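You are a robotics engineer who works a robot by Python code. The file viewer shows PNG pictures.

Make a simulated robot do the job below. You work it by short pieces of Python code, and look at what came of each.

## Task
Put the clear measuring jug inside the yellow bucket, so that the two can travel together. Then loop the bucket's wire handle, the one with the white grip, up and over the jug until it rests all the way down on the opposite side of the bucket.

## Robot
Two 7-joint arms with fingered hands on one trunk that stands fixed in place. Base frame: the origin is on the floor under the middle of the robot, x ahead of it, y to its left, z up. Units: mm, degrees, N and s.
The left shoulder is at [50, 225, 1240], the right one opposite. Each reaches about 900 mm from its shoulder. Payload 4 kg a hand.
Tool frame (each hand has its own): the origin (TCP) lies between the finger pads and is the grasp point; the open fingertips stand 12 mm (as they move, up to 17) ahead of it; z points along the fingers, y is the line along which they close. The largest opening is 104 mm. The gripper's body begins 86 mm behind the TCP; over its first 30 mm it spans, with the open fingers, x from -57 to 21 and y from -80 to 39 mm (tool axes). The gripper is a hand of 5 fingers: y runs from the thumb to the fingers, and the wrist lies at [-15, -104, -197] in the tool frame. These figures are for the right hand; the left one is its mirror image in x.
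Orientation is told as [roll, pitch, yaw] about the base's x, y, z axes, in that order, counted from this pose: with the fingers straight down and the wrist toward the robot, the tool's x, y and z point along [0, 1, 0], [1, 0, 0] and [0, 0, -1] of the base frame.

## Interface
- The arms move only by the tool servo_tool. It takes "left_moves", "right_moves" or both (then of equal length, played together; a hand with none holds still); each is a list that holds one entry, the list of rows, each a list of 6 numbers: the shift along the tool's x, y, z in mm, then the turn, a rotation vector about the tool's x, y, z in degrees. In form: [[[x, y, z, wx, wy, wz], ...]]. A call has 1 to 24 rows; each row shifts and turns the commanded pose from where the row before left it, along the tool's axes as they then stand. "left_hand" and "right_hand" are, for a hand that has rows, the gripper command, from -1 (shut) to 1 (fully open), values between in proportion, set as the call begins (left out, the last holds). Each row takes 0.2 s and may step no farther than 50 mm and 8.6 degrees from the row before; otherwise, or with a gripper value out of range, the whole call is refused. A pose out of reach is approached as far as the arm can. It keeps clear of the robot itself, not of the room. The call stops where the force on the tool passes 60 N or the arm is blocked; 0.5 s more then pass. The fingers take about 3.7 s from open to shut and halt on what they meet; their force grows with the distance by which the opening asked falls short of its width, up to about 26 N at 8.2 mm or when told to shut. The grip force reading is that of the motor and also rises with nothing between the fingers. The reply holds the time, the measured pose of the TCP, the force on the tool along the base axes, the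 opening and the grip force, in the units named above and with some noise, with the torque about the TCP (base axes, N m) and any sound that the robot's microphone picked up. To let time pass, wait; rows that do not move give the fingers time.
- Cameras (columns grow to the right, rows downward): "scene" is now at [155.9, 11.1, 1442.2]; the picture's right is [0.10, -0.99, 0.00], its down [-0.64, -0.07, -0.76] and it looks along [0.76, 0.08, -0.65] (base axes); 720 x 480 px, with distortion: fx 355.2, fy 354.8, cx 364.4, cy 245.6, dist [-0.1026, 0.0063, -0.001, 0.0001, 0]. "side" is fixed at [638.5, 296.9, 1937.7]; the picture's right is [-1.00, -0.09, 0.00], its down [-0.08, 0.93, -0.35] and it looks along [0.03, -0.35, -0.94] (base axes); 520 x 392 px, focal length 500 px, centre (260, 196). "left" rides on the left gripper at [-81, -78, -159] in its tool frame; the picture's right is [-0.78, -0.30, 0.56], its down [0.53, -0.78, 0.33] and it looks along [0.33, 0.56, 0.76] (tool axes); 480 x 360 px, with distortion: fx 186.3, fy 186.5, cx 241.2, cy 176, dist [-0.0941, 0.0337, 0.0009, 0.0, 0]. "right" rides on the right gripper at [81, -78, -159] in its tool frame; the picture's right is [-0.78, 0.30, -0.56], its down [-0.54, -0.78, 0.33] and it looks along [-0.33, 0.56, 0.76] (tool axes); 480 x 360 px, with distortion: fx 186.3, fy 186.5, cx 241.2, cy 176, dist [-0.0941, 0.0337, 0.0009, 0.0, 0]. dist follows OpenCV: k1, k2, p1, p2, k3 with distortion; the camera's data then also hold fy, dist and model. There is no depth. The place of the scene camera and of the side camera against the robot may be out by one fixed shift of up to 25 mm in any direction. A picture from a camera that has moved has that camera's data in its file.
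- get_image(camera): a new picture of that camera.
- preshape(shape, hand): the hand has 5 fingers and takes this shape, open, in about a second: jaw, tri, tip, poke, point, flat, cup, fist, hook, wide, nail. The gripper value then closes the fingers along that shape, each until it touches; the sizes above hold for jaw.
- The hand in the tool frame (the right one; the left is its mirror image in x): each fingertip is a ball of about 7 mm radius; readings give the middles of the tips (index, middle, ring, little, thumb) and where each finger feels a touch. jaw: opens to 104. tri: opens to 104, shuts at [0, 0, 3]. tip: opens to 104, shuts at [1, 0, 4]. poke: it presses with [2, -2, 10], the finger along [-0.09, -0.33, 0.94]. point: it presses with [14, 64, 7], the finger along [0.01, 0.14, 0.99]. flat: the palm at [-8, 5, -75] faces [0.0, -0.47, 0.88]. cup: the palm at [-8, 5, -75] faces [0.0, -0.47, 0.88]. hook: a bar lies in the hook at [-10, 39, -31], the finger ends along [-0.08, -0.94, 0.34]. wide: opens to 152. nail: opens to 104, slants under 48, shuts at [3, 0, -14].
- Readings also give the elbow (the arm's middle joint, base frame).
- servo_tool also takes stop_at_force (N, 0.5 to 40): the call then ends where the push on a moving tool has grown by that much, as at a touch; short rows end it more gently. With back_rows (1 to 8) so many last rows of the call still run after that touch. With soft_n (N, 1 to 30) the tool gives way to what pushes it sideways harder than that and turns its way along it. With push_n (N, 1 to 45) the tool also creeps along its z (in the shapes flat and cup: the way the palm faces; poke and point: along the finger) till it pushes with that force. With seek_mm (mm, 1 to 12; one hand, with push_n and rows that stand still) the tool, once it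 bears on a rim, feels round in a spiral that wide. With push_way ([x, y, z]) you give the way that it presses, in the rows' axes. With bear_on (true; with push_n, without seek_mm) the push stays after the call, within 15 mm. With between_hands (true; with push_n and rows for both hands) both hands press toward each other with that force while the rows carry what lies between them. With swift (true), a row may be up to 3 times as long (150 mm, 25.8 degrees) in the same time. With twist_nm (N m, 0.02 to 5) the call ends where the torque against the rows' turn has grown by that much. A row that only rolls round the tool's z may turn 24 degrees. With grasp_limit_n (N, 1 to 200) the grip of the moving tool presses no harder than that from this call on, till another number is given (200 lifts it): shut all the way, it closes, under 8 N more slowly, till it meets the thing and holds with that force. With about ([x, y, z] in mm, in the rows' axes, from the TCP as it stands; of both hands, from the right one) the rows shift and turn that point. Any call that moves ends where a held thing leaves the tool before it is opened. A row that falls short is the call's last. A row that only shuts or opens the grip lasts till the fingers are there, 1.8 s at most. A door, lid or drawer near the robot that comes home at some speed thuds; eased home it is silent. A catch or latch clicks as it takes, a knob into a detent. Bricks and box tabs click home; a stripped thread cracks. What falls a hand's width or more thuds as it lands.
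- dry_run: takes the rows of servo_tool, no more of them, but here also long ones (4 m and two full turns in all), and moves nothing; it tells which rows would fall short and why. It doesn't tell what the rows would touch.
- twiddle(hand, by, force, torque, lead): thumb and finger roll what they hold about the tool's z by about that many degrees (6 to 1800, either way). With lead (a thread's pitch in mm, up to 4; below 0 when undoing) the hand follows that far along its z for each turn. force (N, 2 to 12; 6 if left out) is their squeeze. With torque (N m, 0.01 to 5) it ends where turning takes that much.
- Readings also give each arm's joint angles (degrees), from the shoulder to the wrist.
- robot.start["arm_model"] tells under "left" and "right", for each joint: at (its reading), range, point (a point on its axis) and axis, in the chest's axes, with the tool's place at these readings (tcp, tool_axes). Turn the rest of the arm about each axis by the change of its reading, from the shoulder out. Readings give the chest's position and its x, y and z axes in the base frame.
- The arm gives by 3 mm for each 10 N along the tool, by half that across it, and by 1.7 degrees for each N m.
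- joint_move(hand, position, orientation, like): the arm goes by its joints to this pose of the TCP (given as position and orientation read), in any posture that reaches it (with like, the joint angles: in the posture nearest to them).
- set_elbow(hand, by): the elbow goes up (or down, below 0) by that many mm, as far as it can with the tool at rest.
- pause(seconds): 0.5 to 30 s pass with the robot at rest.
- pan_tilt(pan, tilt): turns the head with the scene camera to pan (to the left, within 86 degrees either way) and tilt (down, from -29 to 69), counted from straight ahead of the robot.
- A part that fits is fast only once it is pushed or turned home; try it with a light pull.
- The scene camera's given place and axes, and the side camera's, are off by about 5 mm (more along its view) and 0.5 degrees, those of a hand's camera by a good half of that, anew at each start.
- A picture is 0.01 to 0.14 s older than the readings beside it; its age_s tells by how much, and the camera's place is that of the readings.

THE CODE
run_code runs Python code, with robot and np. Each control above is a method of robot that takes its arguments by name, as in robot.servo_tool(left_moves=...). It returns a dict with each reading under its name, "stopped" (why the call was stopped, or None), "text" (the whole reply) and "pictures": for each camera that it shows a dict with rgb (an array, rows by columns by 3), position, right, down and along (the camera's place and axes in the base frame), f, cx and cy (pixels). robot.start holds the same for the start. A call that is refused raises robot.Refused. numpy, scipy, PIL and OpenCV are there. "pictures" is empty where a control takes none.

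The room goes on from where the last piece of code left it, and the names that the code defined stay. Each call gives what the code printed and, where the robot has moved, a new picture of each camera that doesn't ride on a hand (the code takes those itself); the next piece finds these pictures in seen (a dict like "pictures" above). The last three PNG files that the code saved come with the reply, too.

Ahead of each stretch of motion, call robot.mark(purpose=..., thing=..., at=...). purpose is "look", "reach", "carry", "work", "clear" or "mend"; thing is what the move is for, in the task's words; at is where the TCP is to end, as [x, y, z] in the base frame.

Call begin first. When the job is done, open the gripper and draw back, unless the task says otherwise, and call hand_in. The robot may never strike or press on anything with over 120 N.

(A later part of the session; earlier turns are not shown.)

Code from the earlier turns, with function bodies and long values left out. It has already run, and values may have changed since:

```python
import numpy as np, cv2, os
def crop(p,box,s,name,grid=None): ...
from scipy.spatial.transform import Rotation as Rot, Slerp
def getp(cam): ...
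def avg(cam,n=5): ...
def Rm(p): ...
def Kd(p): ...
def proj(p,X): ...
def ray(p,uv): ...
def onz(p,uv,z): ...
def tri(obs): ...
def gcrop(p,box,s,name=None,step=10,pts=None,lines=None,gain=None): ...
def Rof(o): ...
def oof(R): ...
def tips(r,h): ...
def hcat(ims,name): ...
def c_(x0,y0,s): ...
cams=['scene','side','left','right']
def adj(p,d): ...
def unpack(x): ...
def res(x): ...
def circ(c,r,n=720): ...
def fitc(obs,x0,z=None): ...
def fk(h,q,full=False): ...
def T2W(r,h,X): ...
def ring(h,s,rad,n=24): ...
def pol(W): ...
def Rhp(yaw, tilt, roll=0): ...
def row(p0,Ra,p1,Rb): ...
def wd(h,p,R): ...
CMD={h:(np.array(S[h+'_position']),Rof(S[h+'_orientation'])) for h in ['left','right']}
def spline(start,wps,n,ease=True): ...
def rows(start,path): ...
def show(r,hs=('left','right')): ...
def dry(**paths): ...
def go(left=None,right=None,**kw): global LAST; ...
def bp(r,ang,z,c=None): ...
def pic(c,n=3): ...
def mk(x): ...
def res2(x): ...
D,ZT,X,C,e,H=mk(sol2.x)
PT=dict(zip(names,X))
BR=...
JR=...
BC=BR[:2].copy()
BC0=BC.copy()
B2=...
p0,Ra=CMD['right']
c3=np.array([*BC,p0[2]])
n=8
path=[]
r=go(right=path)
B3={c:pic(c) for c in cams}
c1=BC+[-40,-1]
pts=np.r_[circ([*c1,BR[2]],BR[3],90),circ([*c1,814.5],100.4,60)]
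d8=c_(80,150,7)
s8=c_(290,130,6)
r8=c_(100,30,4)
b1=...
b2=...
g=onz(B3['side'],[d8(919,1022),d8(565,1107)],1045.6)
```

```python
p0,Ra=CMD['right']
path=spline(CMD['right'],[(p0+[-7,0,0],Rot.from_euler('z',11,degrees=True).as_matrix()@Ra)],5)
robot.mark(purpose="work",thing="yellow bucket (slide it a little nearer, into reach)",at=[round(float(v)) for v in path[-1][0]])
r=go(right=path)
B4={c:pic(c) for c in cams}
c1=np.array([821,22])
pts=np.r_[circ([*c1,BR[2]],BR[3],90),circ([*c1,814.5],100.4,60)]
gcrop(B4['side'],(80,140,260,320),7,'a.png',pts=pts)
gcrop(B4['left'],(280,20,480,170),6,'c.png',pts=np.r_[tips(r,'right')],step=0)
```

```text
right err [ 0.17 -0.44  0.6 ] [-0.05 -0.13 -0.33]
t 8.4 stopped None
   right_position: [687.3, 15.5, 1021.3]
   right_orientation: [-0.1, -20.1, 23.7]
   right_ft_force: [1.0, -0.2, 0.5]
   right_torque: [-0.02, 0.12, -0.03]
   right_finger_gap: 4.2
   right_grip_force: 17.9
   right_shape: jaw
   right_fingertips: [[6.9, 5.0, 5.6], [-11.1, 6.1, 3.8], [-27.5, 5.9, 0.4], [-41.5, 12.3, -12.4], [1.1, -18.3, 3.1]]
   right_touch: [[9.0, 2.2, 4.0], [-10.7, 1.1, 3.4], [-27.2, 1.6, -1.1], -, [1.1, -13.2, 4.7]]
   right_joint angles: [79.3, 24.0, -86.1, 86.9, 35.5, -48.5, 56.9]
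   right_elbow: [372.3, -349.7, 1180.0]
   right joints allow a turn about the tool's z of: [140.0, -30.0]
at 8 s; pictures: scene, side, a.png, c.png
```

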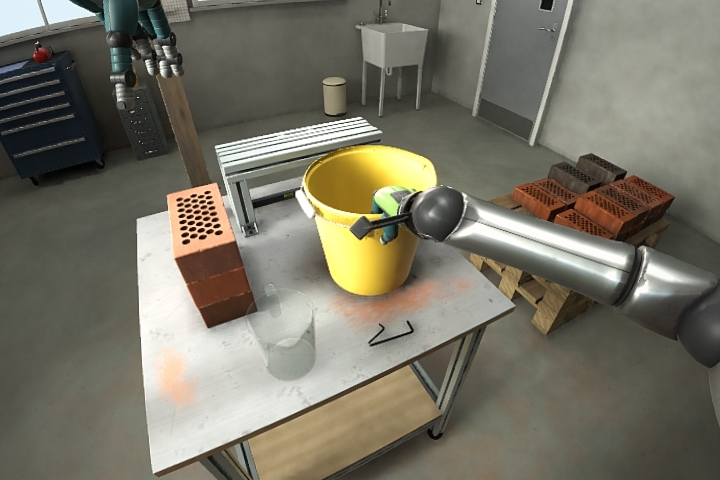

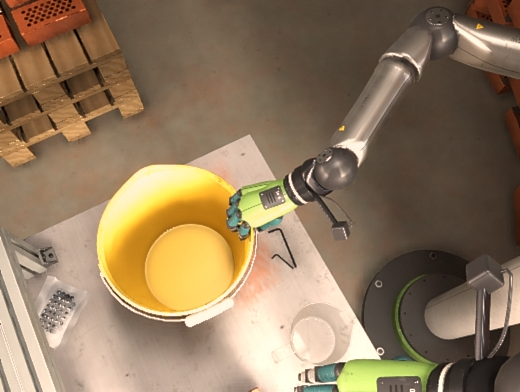

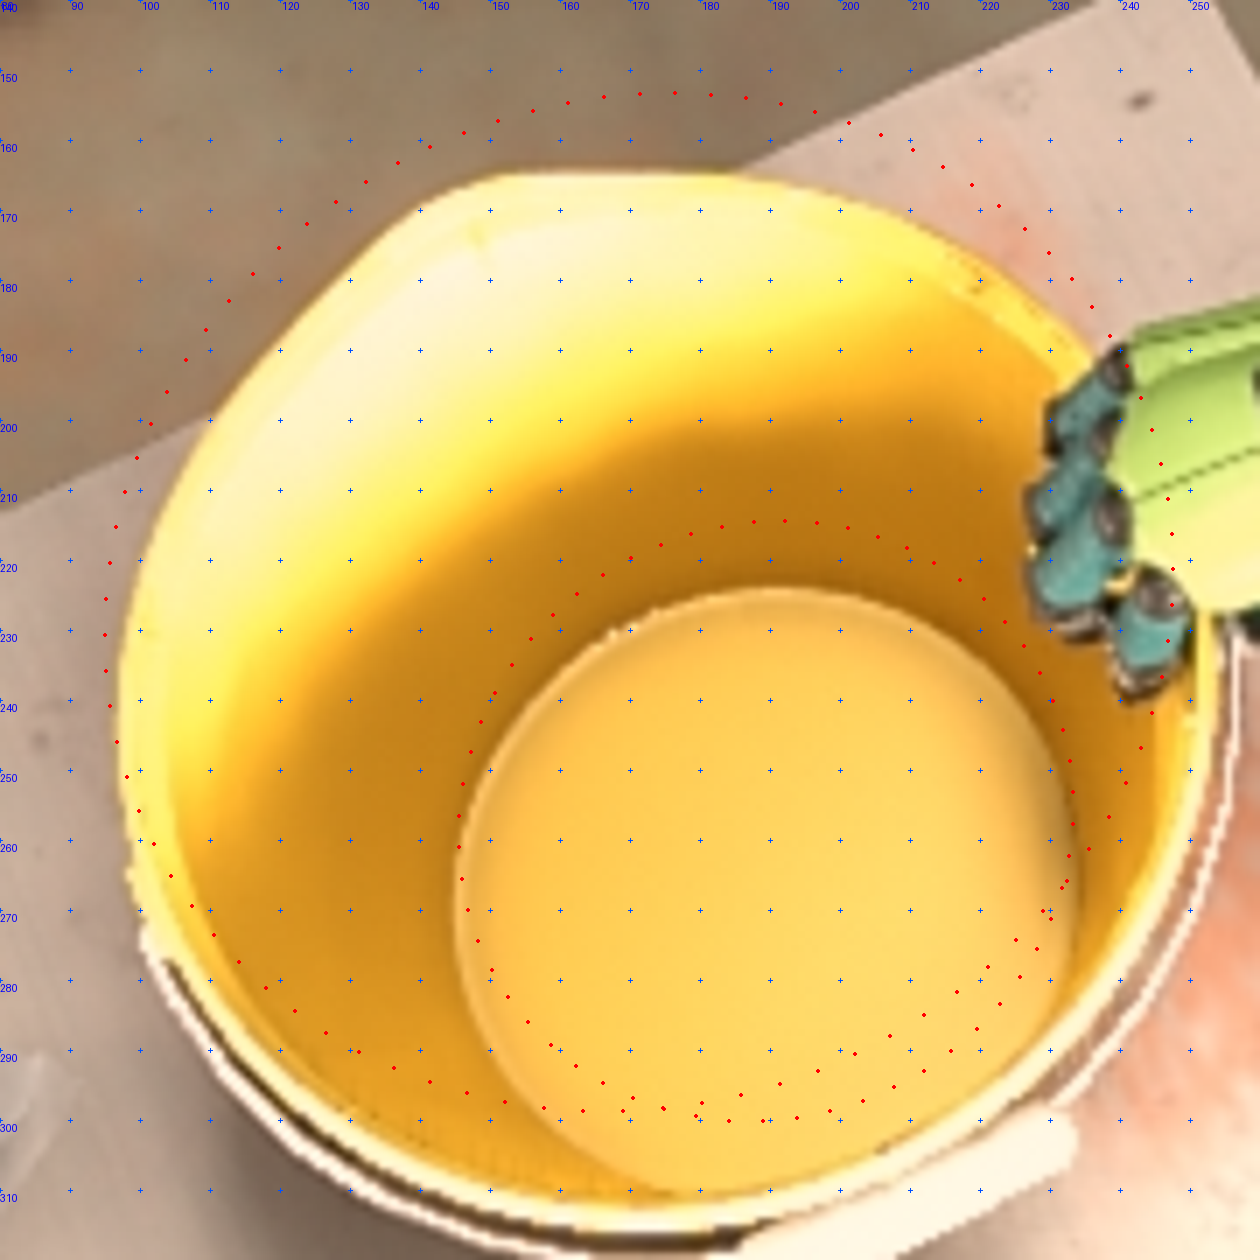

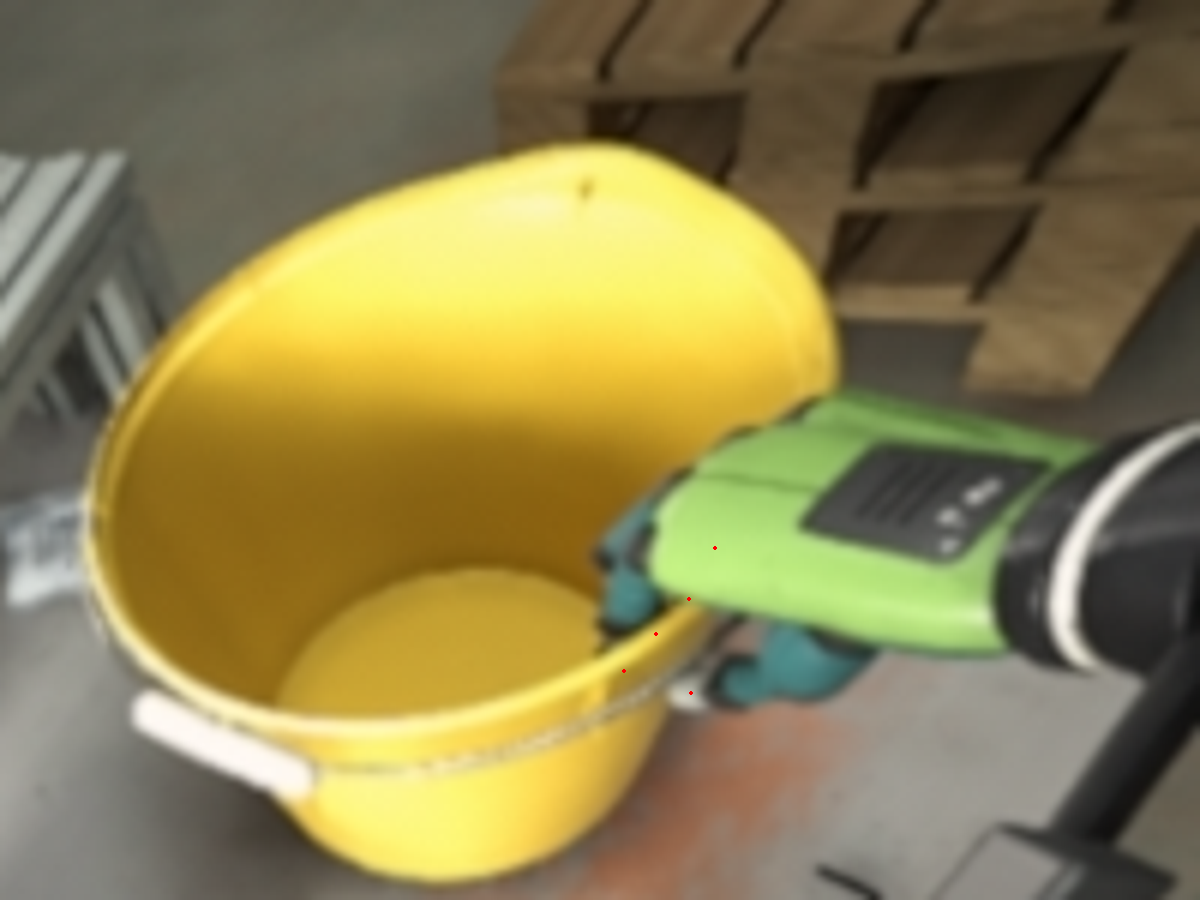

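```python
p0,Ra=CMD['right']; c1=np.array([819,47.])
Rw=Rhp(22,32)
path=[(p0,Ra)]*2+[(p0+[2,0,0],Ra),(p0+[4,0,0],Ra)]
path+=spline(path[-1],[(p0+[-6,-3,50],Ra),(p0+[-12,-25,105],Rhp(23,23)),(np.array([680,-170,1165.]),Rw)],11)
dry(right=path)
robot.mark(purpose="clear",thing="yellow bucket",at=[680,-170,1165])
r=go(right=path,right_hand=0.1)
robot.mark(purpose="reach",thing="clear measuring jug",at=[529,178,936])
r=robot.preshape(shape='wide',hand='left'); show(r,('left',)); SW=r
E={c:pic(c) for c in cams}
c1=np.array([821,46])
pts=np.r_[circ([*c1,BR[2]],BR[3],90),circ([*c1,814.5],100.4,60)]
gcrop(E['side'],(80,155,260,335),7,'a.png',pts=pts)
gcrop(E['left'],(100,60,420,340),4,'b.png',pts=tips(r,'left'),step=0)
hcat([gcrop(E['scene'],(60,0,220,130),5,pts=tips(r,'left'),step=0),gcrop(E['side'],(260,330,460,392),4,pts=tips(r,'left'),step=0)],'c.png')
```

```text
right max step 34.6 2.0 wrist dist max 525.7
every row is in reach
right fingertips at the last pose, as now bent (base frame): [[684.0, -161.0, 1164.0], [691.0, -178.0, 1166.0], [695.0, -193.0, 1169.0], [699.0, -208.0, 1183.0], [667.0, -174.0, 1154.0]]
right err [ 1.3 -0.2  2.4] [ 0.08 -0.19  0.2 ]
t 13.0 stopped None
   right_position: [681.3, -170.2, 1167.4]
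   right_orientation: [0.0, -32.2, 22.2]
   right_ft_force: [0.4, -0.5, -0.9]
   right_torque: [0.0, -0.03, -0.01]
   right_finger_gap: 57.1
   right_grip_force: 0.0
   right_shape: jaw
   right_fingertips: [[6.2, 35.7, 4.0], [-11.0, 36.4, 4.0], [-27.5, 36.1, 0.1], [-42.8, 37.3, -12.3], [-0.4, -37.5, 2.4]]
   right_joint angles: [87.2, 52.5, -79.8, 101.7, 47.8, -39.2, 45.2]
   right_elbow: [280.0, -491.6, 1232.8]
   right joints allow a turn about the tool's z of: [150.0, -20.0]
t 13.9 stopped None
   left_position: [528.1, 270.4, 1337.3]
   left_orientation: [-0.1, 0.1, 6.1]
   left_ft_force: [0.5, 0.7, -0.8]
   left_torque: [0.01, -0.02, -0.01]
   left_finger_gap: 150.0
   left_grip_force: 0.0
   left_shape: wide
   left_fingertips: [[-5.8, 82.3, -14.6], [10.2, 81.7, -12.2], [27.6, 79.6, -13.8], [44.0, 73.1, -32.2], [-0.5, -82.3, -14.4]]
   left_joint angles: [122.6, 52.7, -82.2, 97.8, -94.6, 97.3, -130.5]
   left_elbow: [241.2, 493.5, 1365.7]
at 14 s; pictures: scene, side, a.png, b.png, c.png
```

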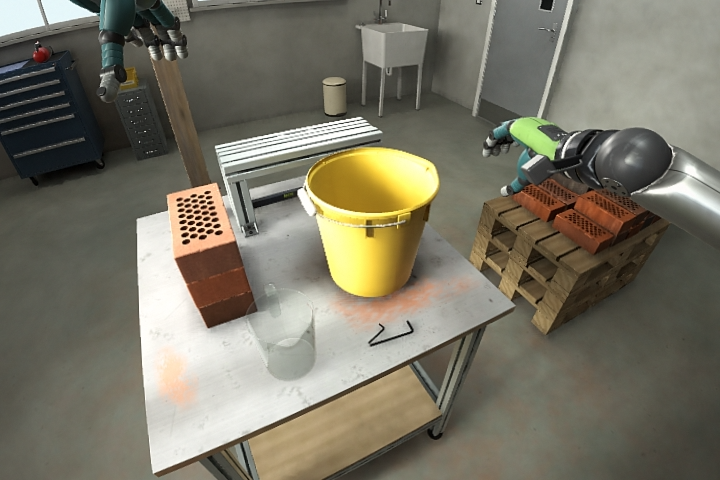

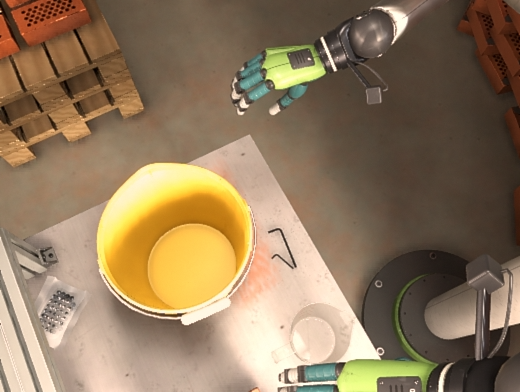

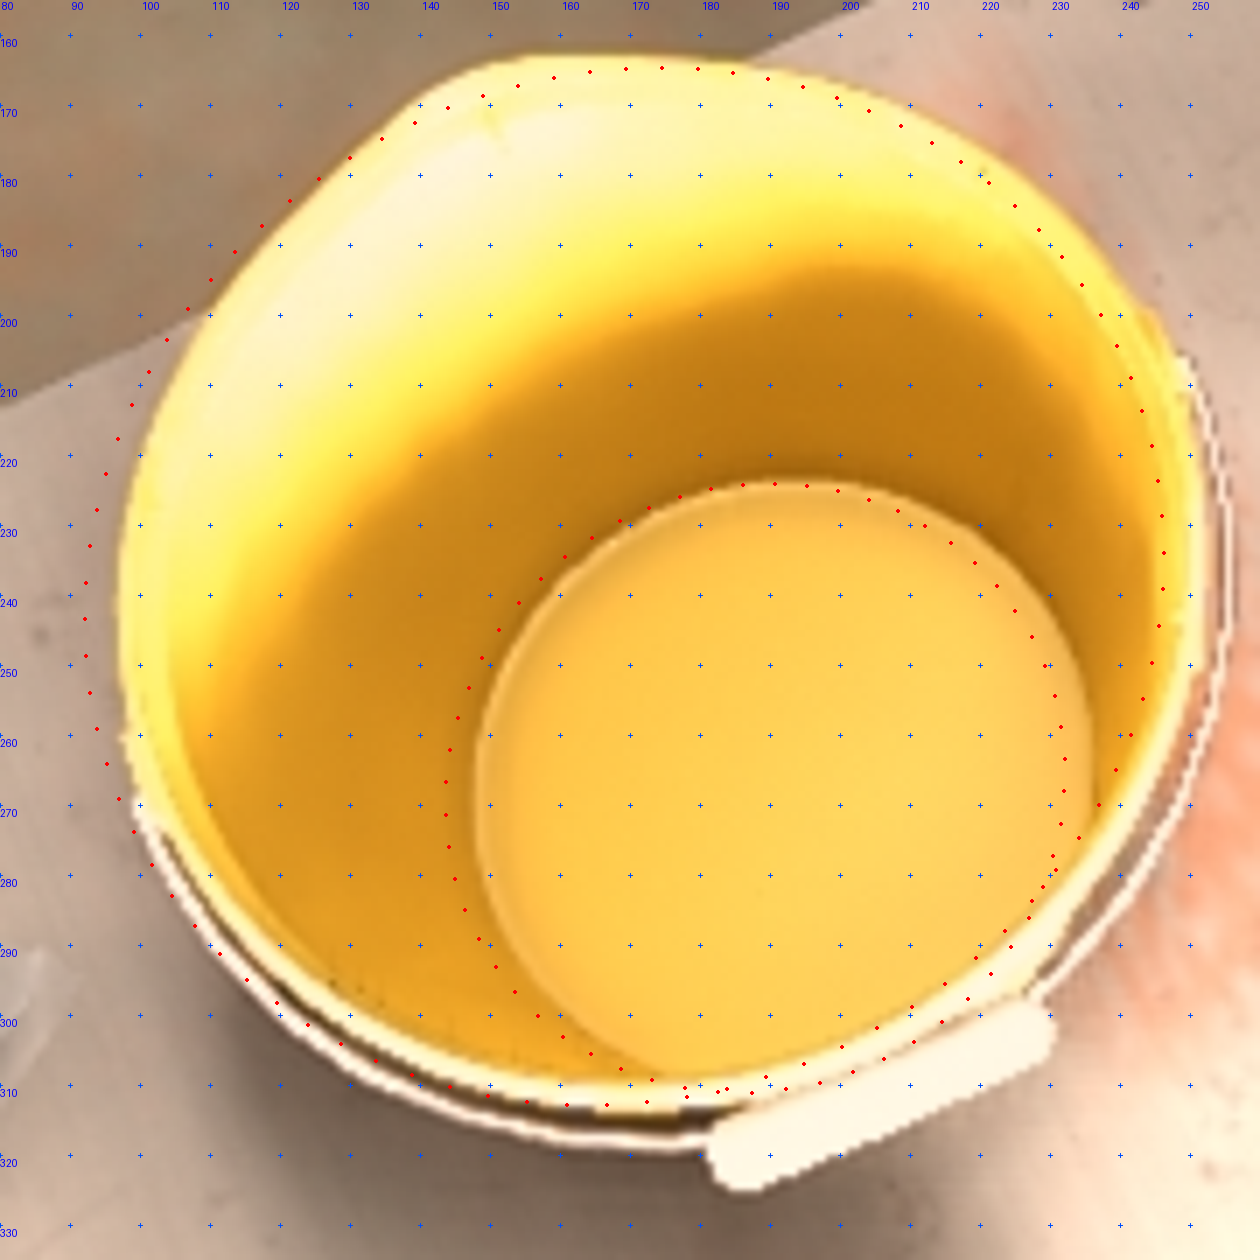

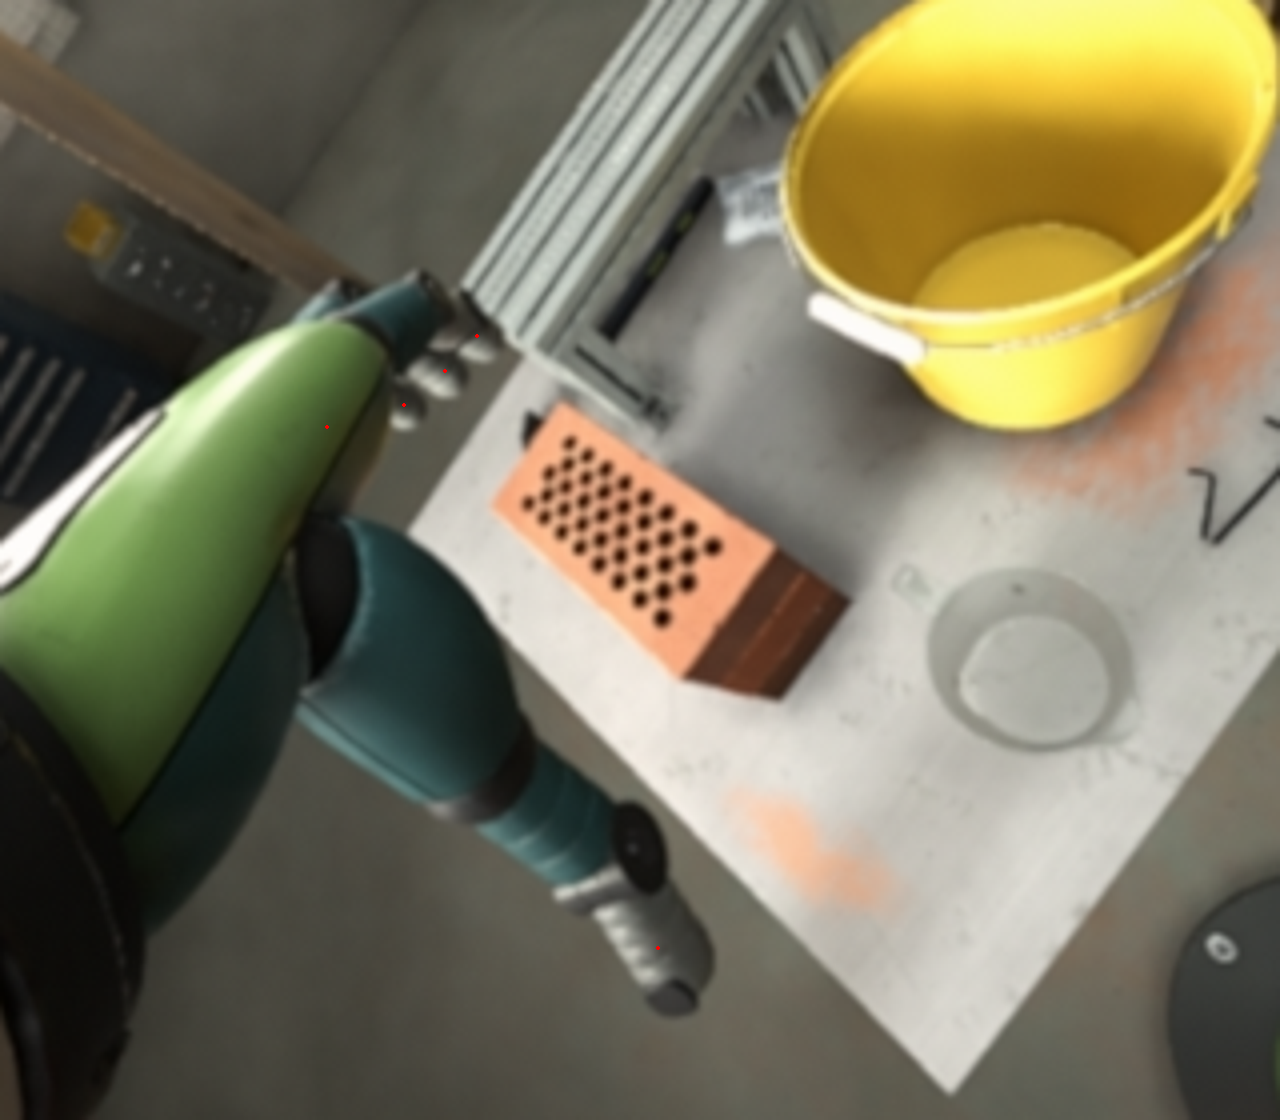

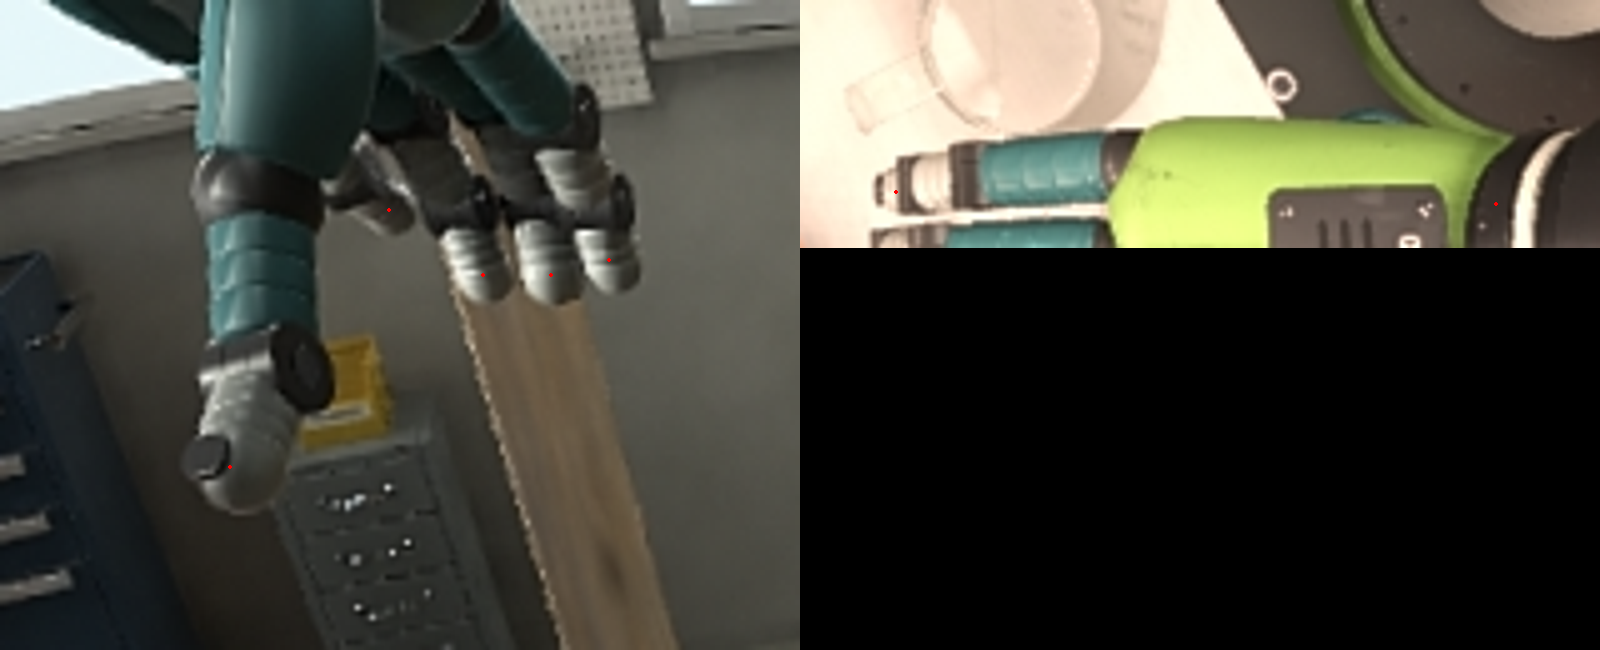

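```python
d9=c_(80,155,7); l9=c_(100,60,4); s9=c_(60,0,5)
b1=fitc([(E['side'],[d9(*a) for a in [(124,640),(190,850),(370,1030),(600,1097),(850,1053),(1030,935),(1150,765),(1195,560),(1150,350)]])],[820,20,1068,138],z=BR[2])
b2=fitc([(E['side'],[d9(*a) for a in [(474,790),(520,635),(640,520),(800,476),(950,510),(1050,605),(1094,760),(520,950),(640,1060)]])],[820,20,814,100],z=814.5)
g=onz(E['side'],[d9(1043,1027),d9(720,1162)],1045.6); print(g,np.degrees(np.arctan2(*(g[1]-g[0])[1::-1])))
print('moved',np.linalg.norm(b1[:2]-BC0),np.linalg.norm(b2[:2]-BC0))
BC=(b1[:2]+b2[:2])/2; print(BC,pol(g.mean(0)))
for n,a,b in [('IP',(612,868),(265,370)),('MCP',(475,765),(258,185)),('tip',(668,965),(242,470)),('iDIP',(467,310),(603,205)),('iPIP',(422,295),(562,125))]:
    X_,e=tri([(E['left'],l9(*a)),(E['scene'],s9(*b))]); print(n,(X_-SW['left_position'])@Rof(SW['left_orientation']),e)
# hand body points (left tool frame)
def body(h):
    sg=1 if h=='right' else -1
    P=[ring(h,s,32) for s in range(0,60,5)]+[ring(h,s,29) for s in range(60,90,5)]+[ring(h,s,np.sqrt(35**2-s*s)) for s in range(-30,20,6)]
    cr,cd,ca=np.array([-.78,.30*sg,-.56*sg]),np.array([-.54*sg,-.78,.33]),np.array([-.33*sg,.56,.76]); c0=np.array([81*sg,-78,-159.])
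    cam=np.array([c0+i*cr+j*cd+k*ca for i in(-14,0,14) for j in(-14,0,14) for k in(2,-12,-26)])
    return np.vstack(P),cam
def bdist(W):
    q=pol(W)[:,[0,2]]; a=np.array([106.5,814.]);b=np.array([139.5,1066.]); t=np.clip((q-a)@(b-a)/((b-a)@(b-a)),0,1)
    return np.linalg.norm(q-a-t[:,None]*(b-a),axis=1)-6.5
JC=JR[:3].copy()
Rg=Rhp(-25,-2,-6); print(Rg)
pj=JC+[0,0,-28]+Rhp(-25,0)@[-6,-1.5,0]
jt=Rg.T@(JC-pj); print('pj',pj,'jug rim centre in tool',jt)
fl,cm=body('left')
for hd in [-10,0,8]:
  for off in [(-18,4),(-22,5),(-26,6),(-20,15),(-18,22)]:
    R=Rhp(hd,-2,-6); p=np.array([*(BC+off),960.5])-R@jt
    th=p+R@[0,-72,-14]
    print(hd,off,p,'reach',round(wd('left',p,R),1),'flange',bdist(p+fl@R.T).min().round(1),'cam',bdist(p+cm@R.T).min().round(1),'thumb',(bdist(th)-9).round(1))
```

```text
[ 811.86   44.41 1068.39  137.11] [ 0.6 -0.5 -0.2 -0.   0.   0.2  0.2 -0.1 -0.2  0. ]
[811.34  42.79 814.5  101.06] [ 0.3  0.  -0.5 -0.2  1.2  0.3 -1.1 -0.4  0.5  0. ]
[[ 702.25  151.09 1045.6 ]
 [ 778.24  191.6  1045.6 ]] 28.061183857986947
moved 46.618618360644376 47.200477439917506
[811.6  43.6] [[ 146.32  119.19 1045.6 ]]
IP [ -4.09 -67.57 -27.53] [array([ 0.1, -0.2]), array([-0.2, -0. ])]
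MCP [ -1.93 -47.96 -56.65] [array([ 0.2, -0.2]), array([-0.2, -0.1])]
tip [ -3.1  -84.9  -14.78] [array([ 1.3, -1.5]), array([-1.7, -0.4])]
iDIP [-11.63  76.96 -28.7 ] [array([-0.6,  0.9]), array([ 1. , -0.2])]
iPIP [-10.62  68.64 -48.53] [array([-0.9,  1.3]), array([ 1.4, -0.2])]
[[ 0.42  0.9  -0.08]
 [ 0.9  -0.43 -0.08]
 [-0.1  -0.03 -0.99]]
pj [525.09 175.83 923.67] jug rim centre in tool [  3.04   0.51 -28.51]
-10 (-18, 4) [791.08  41.95 932.5 ] reach 673.2 flange 13.9 cam 18.3 thumb [16.9]
-10 (-22, 5) [787.08  42.95 932.5 ] reach 669.1 flange 10.5 cam 17.1 thumb [12.9]
-10 (-26, 6) [783.08  43.95 932.5 ] reach 665.1 flange 7.3 cam 16.4 thumb [8.8]
-10 (-20, 15) [789.08  52.95 932.5 ] reach 669.2 flange 8.2 cam 19.3 thumb [12.9]
-10 (-18, 22) [791.08  59.95 932.5 ] reach 669.9 flange 6.4 cam 21.5 thumb [12.8]
0 (-18, 4) [792.1  41.6 932.5] reach 670.2 flange 13.5 cam 19.2 thumb [17.4]
0 (-22, 5) [788.1  42.6 932.5] reach 666.1 flange 10.0 cam 18.0 thumb [13.4]
0 (-26, 6) [784.1  43.6 932.5] reach 662.1 flange 6.8 cam 17.0 thumb [9.5]
0 (-20, 15) [790.1  52.6 932.5] reach 665.9 flange 8.8 cam 21.3 thumb [14.8]
0 (-18, 22) [792.1  59.6 932.5] reach 666.5 flange 7.7 cam 24.5 thumb [15.7]
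8 (-18, 4) [792.95  41.45 932.5 ] reach 670.4 flange 13.5 cam 20.2 thumb [18.1]
8 (-22, 5) [788.95  42.45 932.5 ] reach 666.3 flange 10.0 cam 19.0 thumb [14.3]
8 (-26, 6) [784.95  43.45 932.5 ] reach 662.2 flange 6.7 cam 17.9 thumb [10.4]
8 (-20, 15) [790.95  52.45 932.5 ] reach 665.9 flange 9.5 cam 23.3 thumb [16.7]
8 (-18, 22) [792.95  59.45 932.5 ] reach 666.3 flange 9.1 cam 27.3 thumb [18.4]
at 14 s; pictures: none, as the robot has not moved
```

```python
Rb_=Rhp(0,-2,-6); pb=np.array([*(BC+[-14,4]),960.5])-Rb_@jt
ptop=np.array([pb[0]-30,pb[1]+8,1215])
dry(left=[(pj+[0,0,90],Rg),(pj,Rg),(pj+[0,0,120],Rg),(np.array([600,140,1215.]),Rhp(-15,-2,-6)),(ptop,Rb_),(pb+[-5,0,150],Rb_),(pb,Rb_),(pb-[0,0,8],Rb_)])
pathL=spline(CMD['left'],[(pj+[0,4,130],Rhp(-22,-2,-5)),(pj+[0,0,50],Rg),(pj,Rg)],15)
dry(left=pathL)
```

```text
left max step 337.2 31.8 wrist dist max 675.4
every row is in reach
left fingertips at the last pose, as now bent (base frame): [[879.0, 38.0, 936.0], [879.0, 54.0, 933.0], [876.0, 71.0, 933.0], [871.0, 89.0, 949.0], [714.0, 43.0, 941.0]]
left max step 40.3 3.9 wrist dist max 471.8
every row is in reach
left fingertips at the last pose, as now bent (base frame): [[599.0, 137.0, 935.0], [606.0, 152.0, 932.0], [610.0, 169.0, 932.0], [613.0, 187.0, 948.0], [451.0, 211.0, 940.0]]
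at 14 s; pictures: scene, side
```

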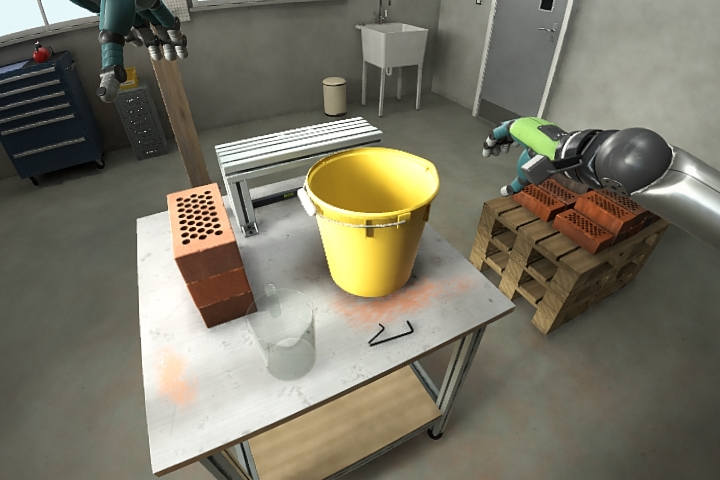

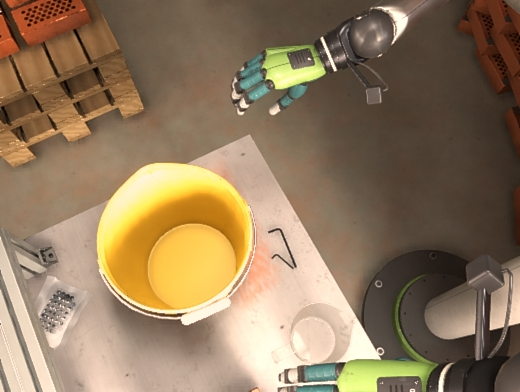

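```python
pathL=spline(CMD['left'],[(pj+[0,4,130],Rhp(-22,-2,-5)),(pj+[0,0,28],Rg)],14)
robot.mark(purpose="reach",thing="clear measuring jug",at=[round(float(v)) for v in pj])
r=go(left=pathL)
E2={c:pic(c) for c in cams}
pts=np.r_[tips(r,'left'),circ(JC,JR[3],50),circ([*JC[:2],ZT+1],50,40)]
gcrop(E2['left'],(170,100,400,330),5,'a.png',pts=pts)
hcat([gcrop(E2['scene'],(190,240,350,400),5,pts=pts,step=0),gcrop(E2['side'],(250,280,380,392),5,pts=pts,step=0)],'b.png')
```

```text
left err [-1.49 -0.43 -0.17] [ 0.15 -0.17  0.1 ]
t 17.1 stopped None
   left_position: [523.6, 175.4, 951.5]
   left_orientation: [-5.8, 1.9, -25.1]
   left_ft_force: [-0.8, 0.6, 0.3]
   left_torque: [-0.01, 0.02, 0.0]
   left_finger_gap: 151.8
   left_grip_force: 0.0
   left_shape: wide
   left_fingertips: [[-5.8, 83.2, -14.5], [11.4, 83.3, -12.6], [27.6, 84.0, -16.8], [44.9, 74.2, -34.8], [0.0, -83.9, -15.6]]
   left_joint angles: [81.9, 57.1, -95.7, 112.5, -116.7, 48.5, -138.8]
   left_elbow: [254.7, 508.0, 1210.3]
   left joints allow a turn about the tool's z of: [10.0, -330.0]
at 17 s; pictures: scene, side, a.png, b.png
```

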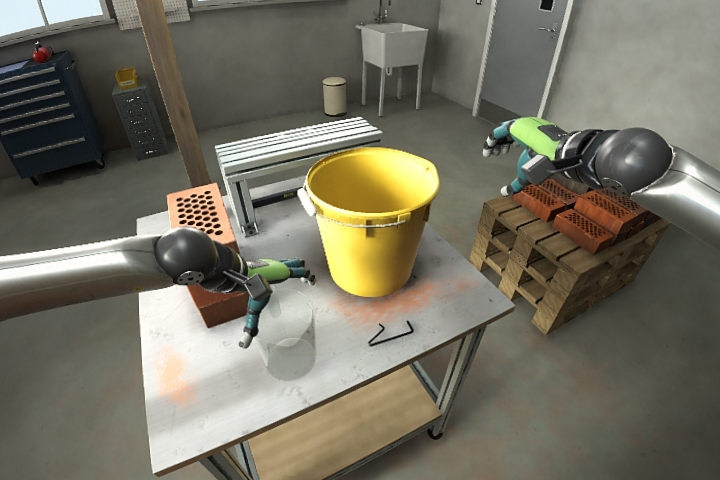

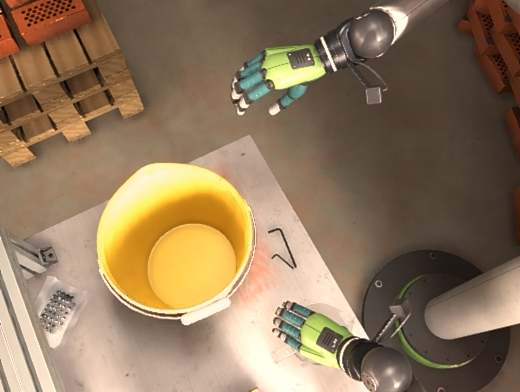

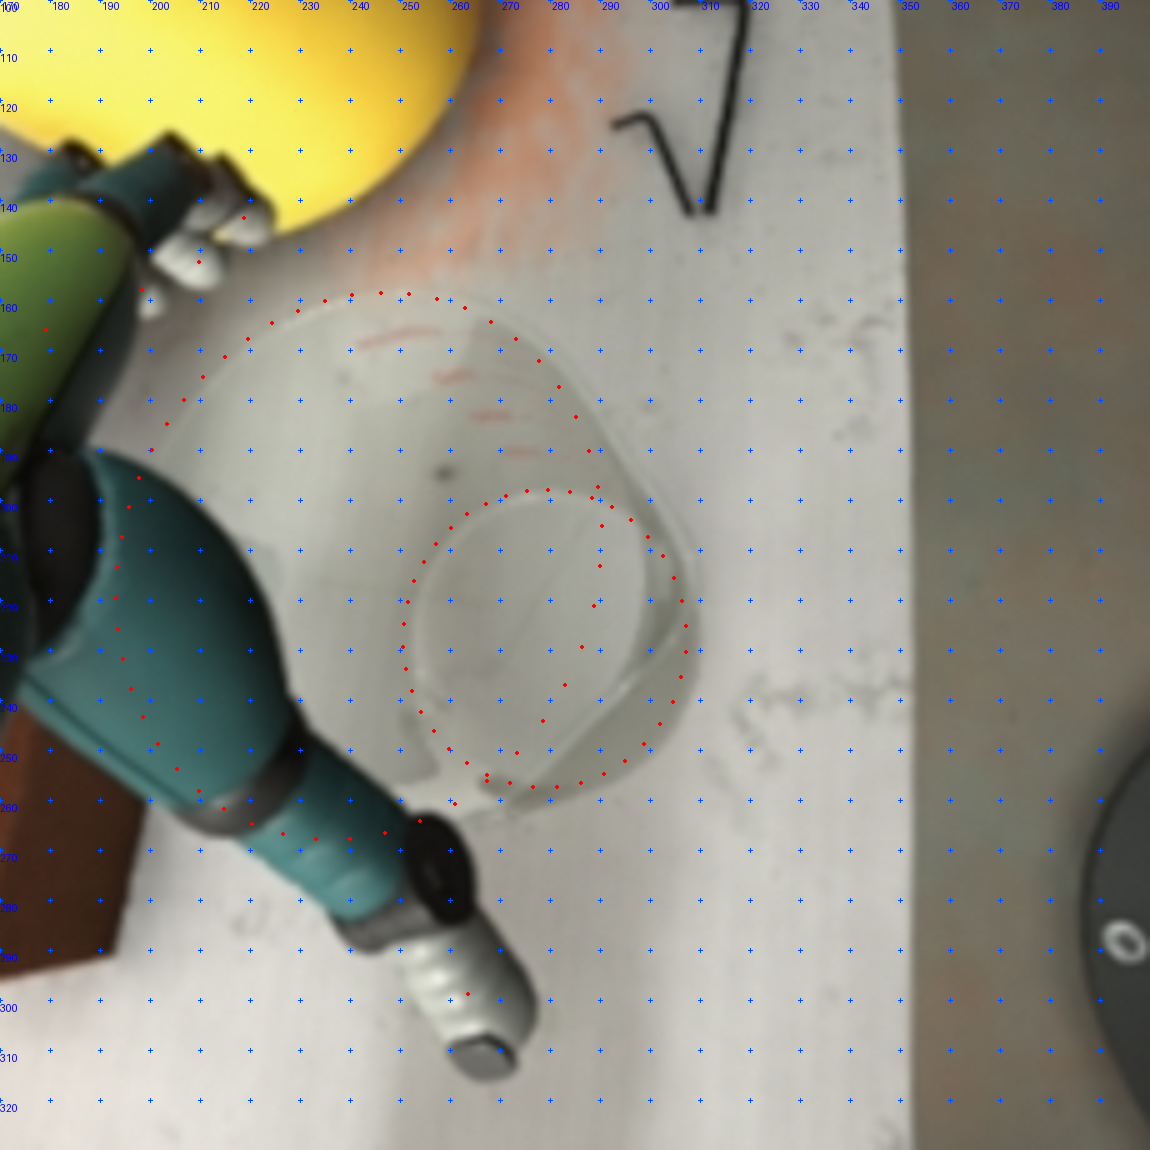

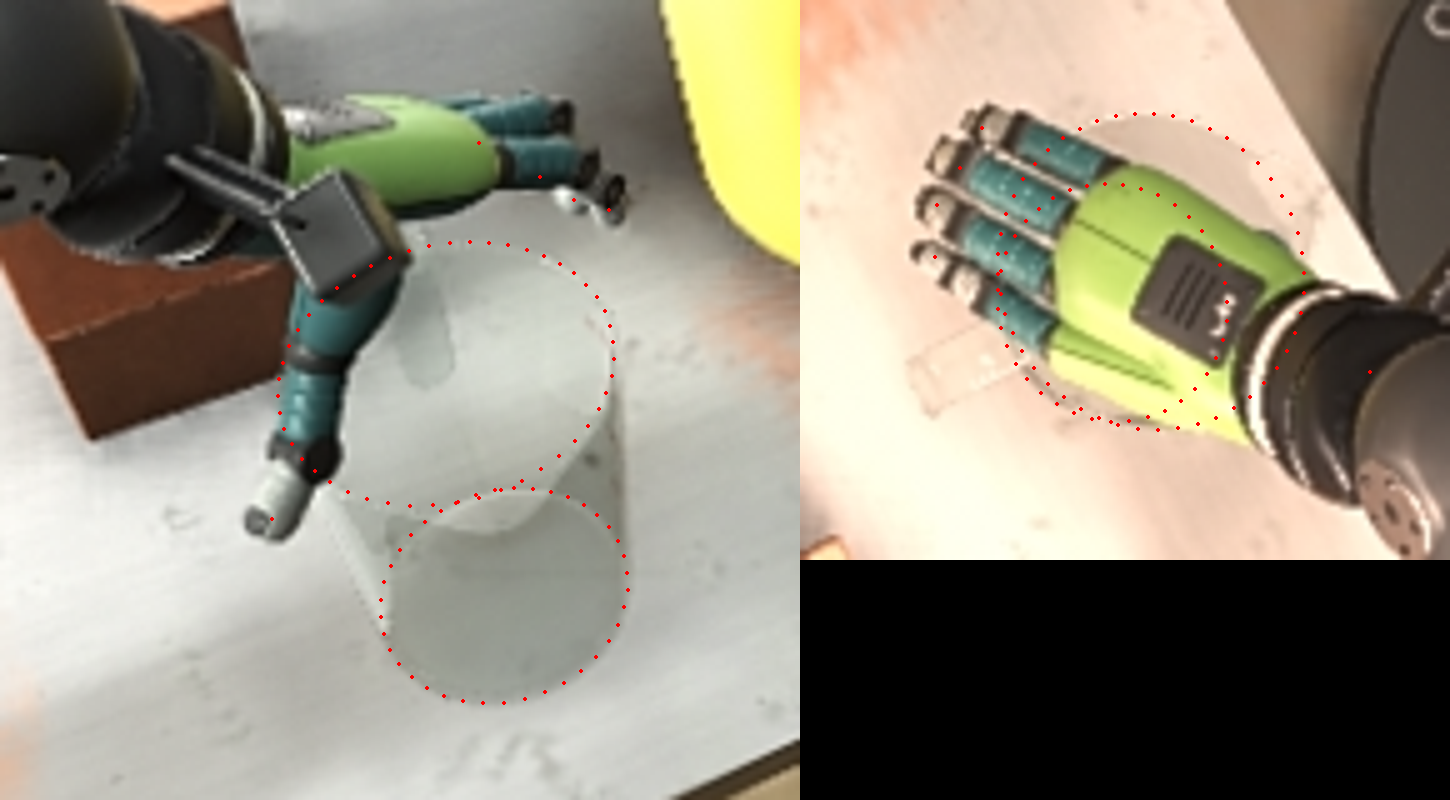

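```python
r=go(left=spline(CMD['left'],[(pj,Rg)],4),stop_at_force=4)
if r['stopped'] is None:
    r=go(left=[CMD['left']],left_hand=-1,grasp_limit_n=10)
E3={c:pic(c) for c in cams}
pts=np.r_[tips(r,'left'),circ(JC,JR[3],50),circ([*JC[:2],ZT+1],50,40)]
gcrop(E3['left'],(170,100,400,330),5,'a.png',pts=pts)
hcat([gcrop(E3['scene'],(190,240,350,400),5,pts=pts,step=0),gcrop(E3['side'],(250,280,380,392),5,pts=pts,step=0)],'b.png')
```

```text
left err [1.01 0.87 3.23] [0.27 0.1  0.2 ]
t 19.1 stopped stopped in row 4 (left hand): the force on the tool changed by as much as was asked; the commanded pose now lies on the row's line, as far along as the tool got
   left_position: [526.1, 176.7, 926.9]
   left_orientation: [-5.8, 2.2, -25.0]
   left_ft_force: [-0.4, 1.1, 2.3]
   left_torque: [0.07, 0.06, 0.02]
   left_finger_gap: 151.8
   left_grip_force: 0.1
   left_shape: wide
   left_fingertips: [[-5.8, 83.2, -14.5], [11.4, 83.3, -12.6], [27.6, 84.0, -16.8], [44.9, 74.2, -34.8], [0.0, -84.7, -15.2]]
   left_touch: [-, -, -, -, [1.3, -58.8, -22.1]]
   left_joint angles: [80.3, 56.1, -97.8, 110.7, -119.3, 45.7, -137.7]
   left_elbow: [257.6, 503.1, 1202.1]
   left joints allow a turn about the tool's z of: [10.0, -330.0]
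   stopped in row 4 (left hand): the force on the tool changed by as much as was asked; the commanded pose now lies on the row's line, as far along as the tool got
at 19 s; pictures: scene, side, a.png, b.png
```

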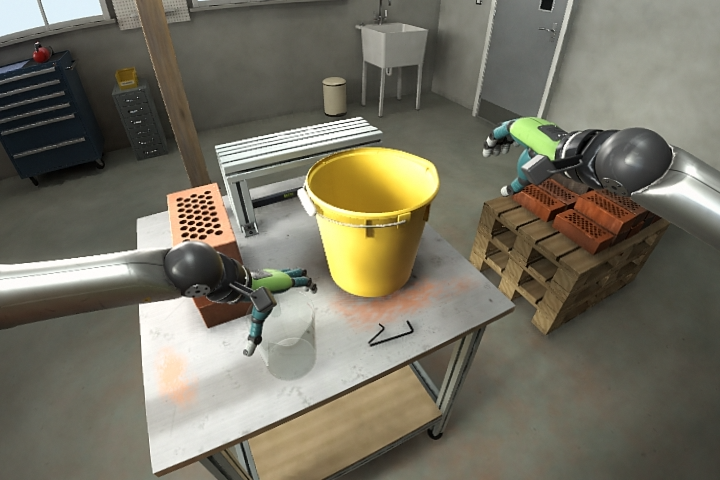

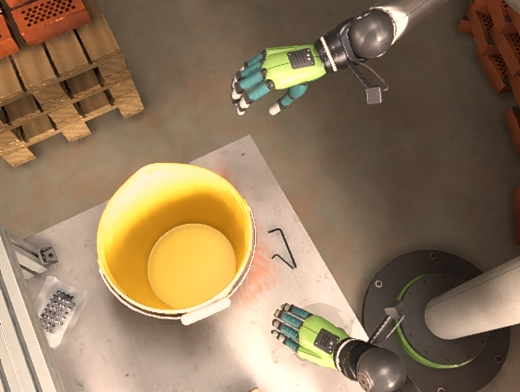

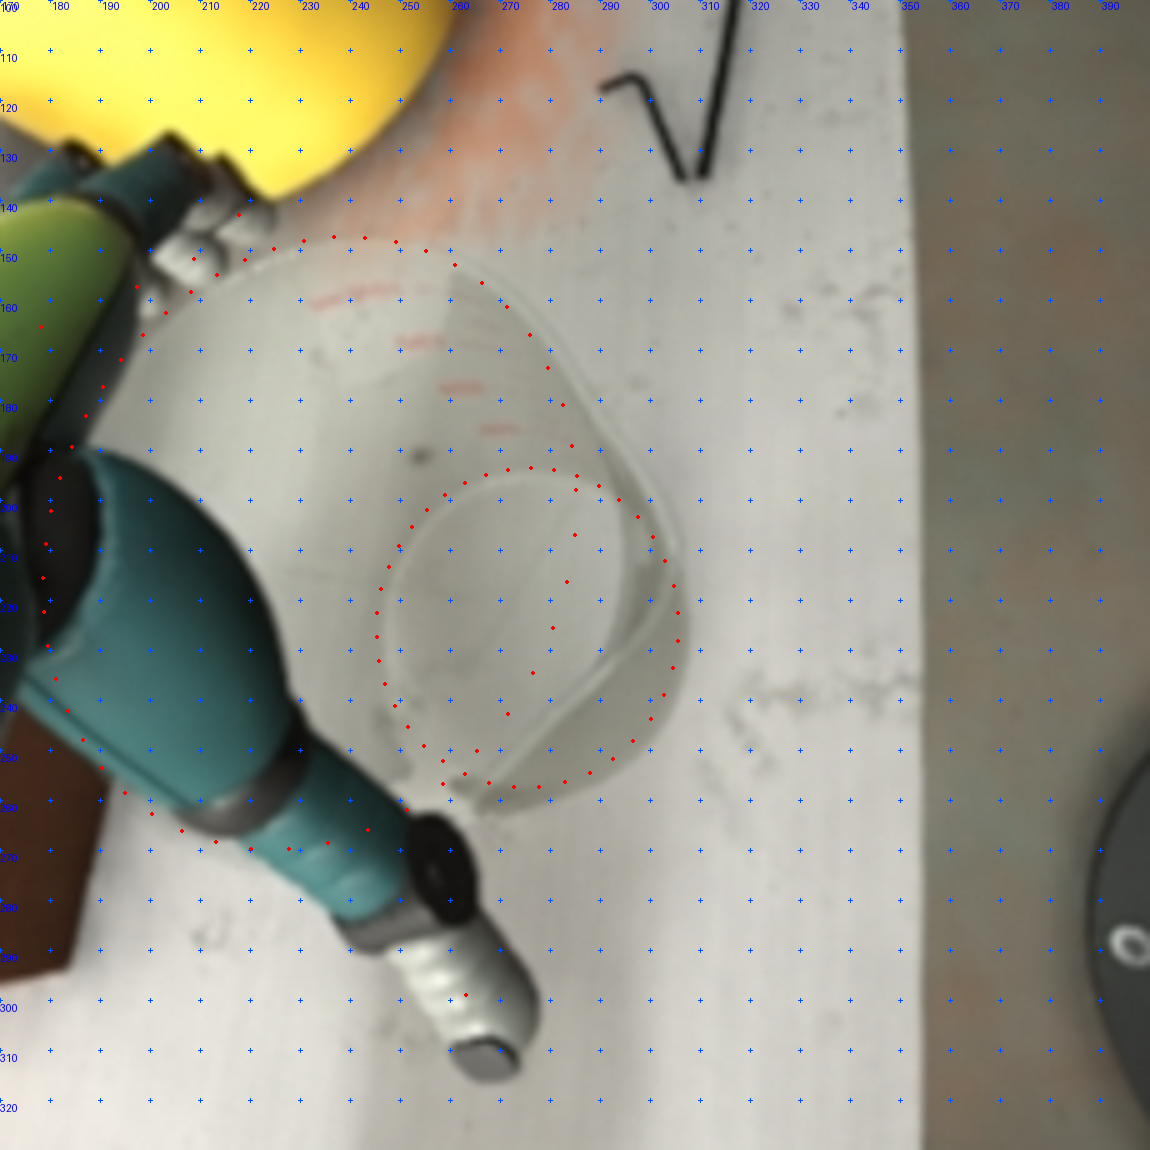

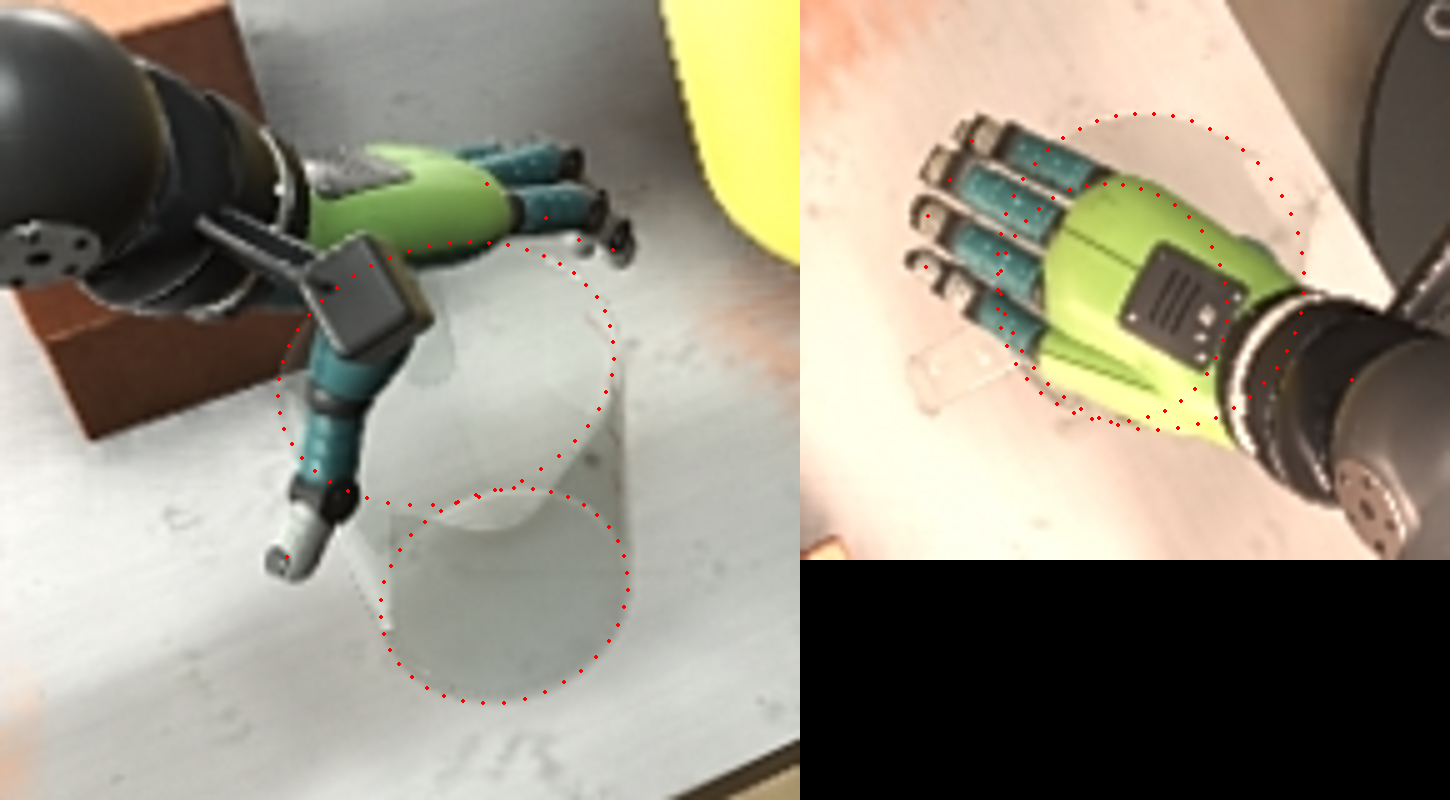

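```python
pj2=np.array(r['left_position'])+Rhp(-25,0)@[0,-10,0]
r=go(left=[(pj2,Rg)])
r=go(left=[CMD['left']],left_hand=-1,grasp_limit_n=10)
E3={c:pic(c) for c in cams}
pts=np.r_[tips(r,'left'),circ(JC,JR[3],50),circ([*JC[:2],ZT+1],50,40)]
gcrop(E3['left'],(170,100,400,330),5,'a.png',pts=pts)
hcat([gcrop(E3['scene'],(190,240,350,400),5,pts=pts,step=0),gcrop(E3['side'],(250,280,380,392),5,pts=pts,step=0)],'b.png')
```

```text
left err [-0.04  0.17 -0.2 ] [-0.22  0.    0.12]
t 19.8 stopped None
   left_position: [517.0, 181.1, 926.7]
   left_orientation: [-6.2, 1.9, -25.1]
   left_ft_force: [-0.2, 0.3, -1.3]
   left_torque: [0.01, 0.01, 0.03]
   left_finger_gap: 151.8
   left_grip_force: 0.0
   left_shape: wide
   left_fingertips: [[-5.8, 83.2, -14.5], [11.4, 83.3, -12.6], [27.6, 84.0, -16.8], [44.9, 74.2, -34.8], [-0.3, -82.8, -14.8]]
   left_joint angles: [79.9, 57.9, -97.7, 112.7, -120.1, 45.2, -137.1]
   left_elbow: [248.2, 510.1, 1200.9]
   left joints allow a turn about the tool's z of: [10.0, -330.0]
left err [-0.44  0.47 -0.4 ] [-0.17  0.09  0.02]
t 22.2 stopped stopped in row 1 (left hand): the held thing left the tool; the commanded pose is now the measured one
   left_position: [516.6, 181.4, 926.5]
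   left_orientation: [-6.2, 2.0, -25.2]
   left_ft_force: [-1.5, 0.8, 0.3]
   left_mean force: [0.21, 0.29, 0.89]
   left_torque: [0.04, 0.05, 0.0]
   left_finger_gap: 133.4
   left_grip_force: 5.0
   left_shape: wide
   left_fingertips: [[-5.8, 76.6, -10.0], [10.7, 71.8, -4.2], [28.3, 69.7, -7.7], [42.8, 67.3, -26.6], [0.4, -65.7, -2.7]]
   left_touch: [-, -, -, -, [2.1, -53.1, -22.9]]
   left_joint angles: [79.9, 57.9, -97.8, 112.6, -119.9, 45.4, -137.2]
   left_elbow: [248.2, 510.1, 1200.9]
   left joints allow a turn about the tool's z of: [10.0, -330.0]
   stopped in row 1 (left hand): the held thing left the tool; the commanded pose is now the measured one
at 23 s; pictures: scene, side, a.png, b.png
```

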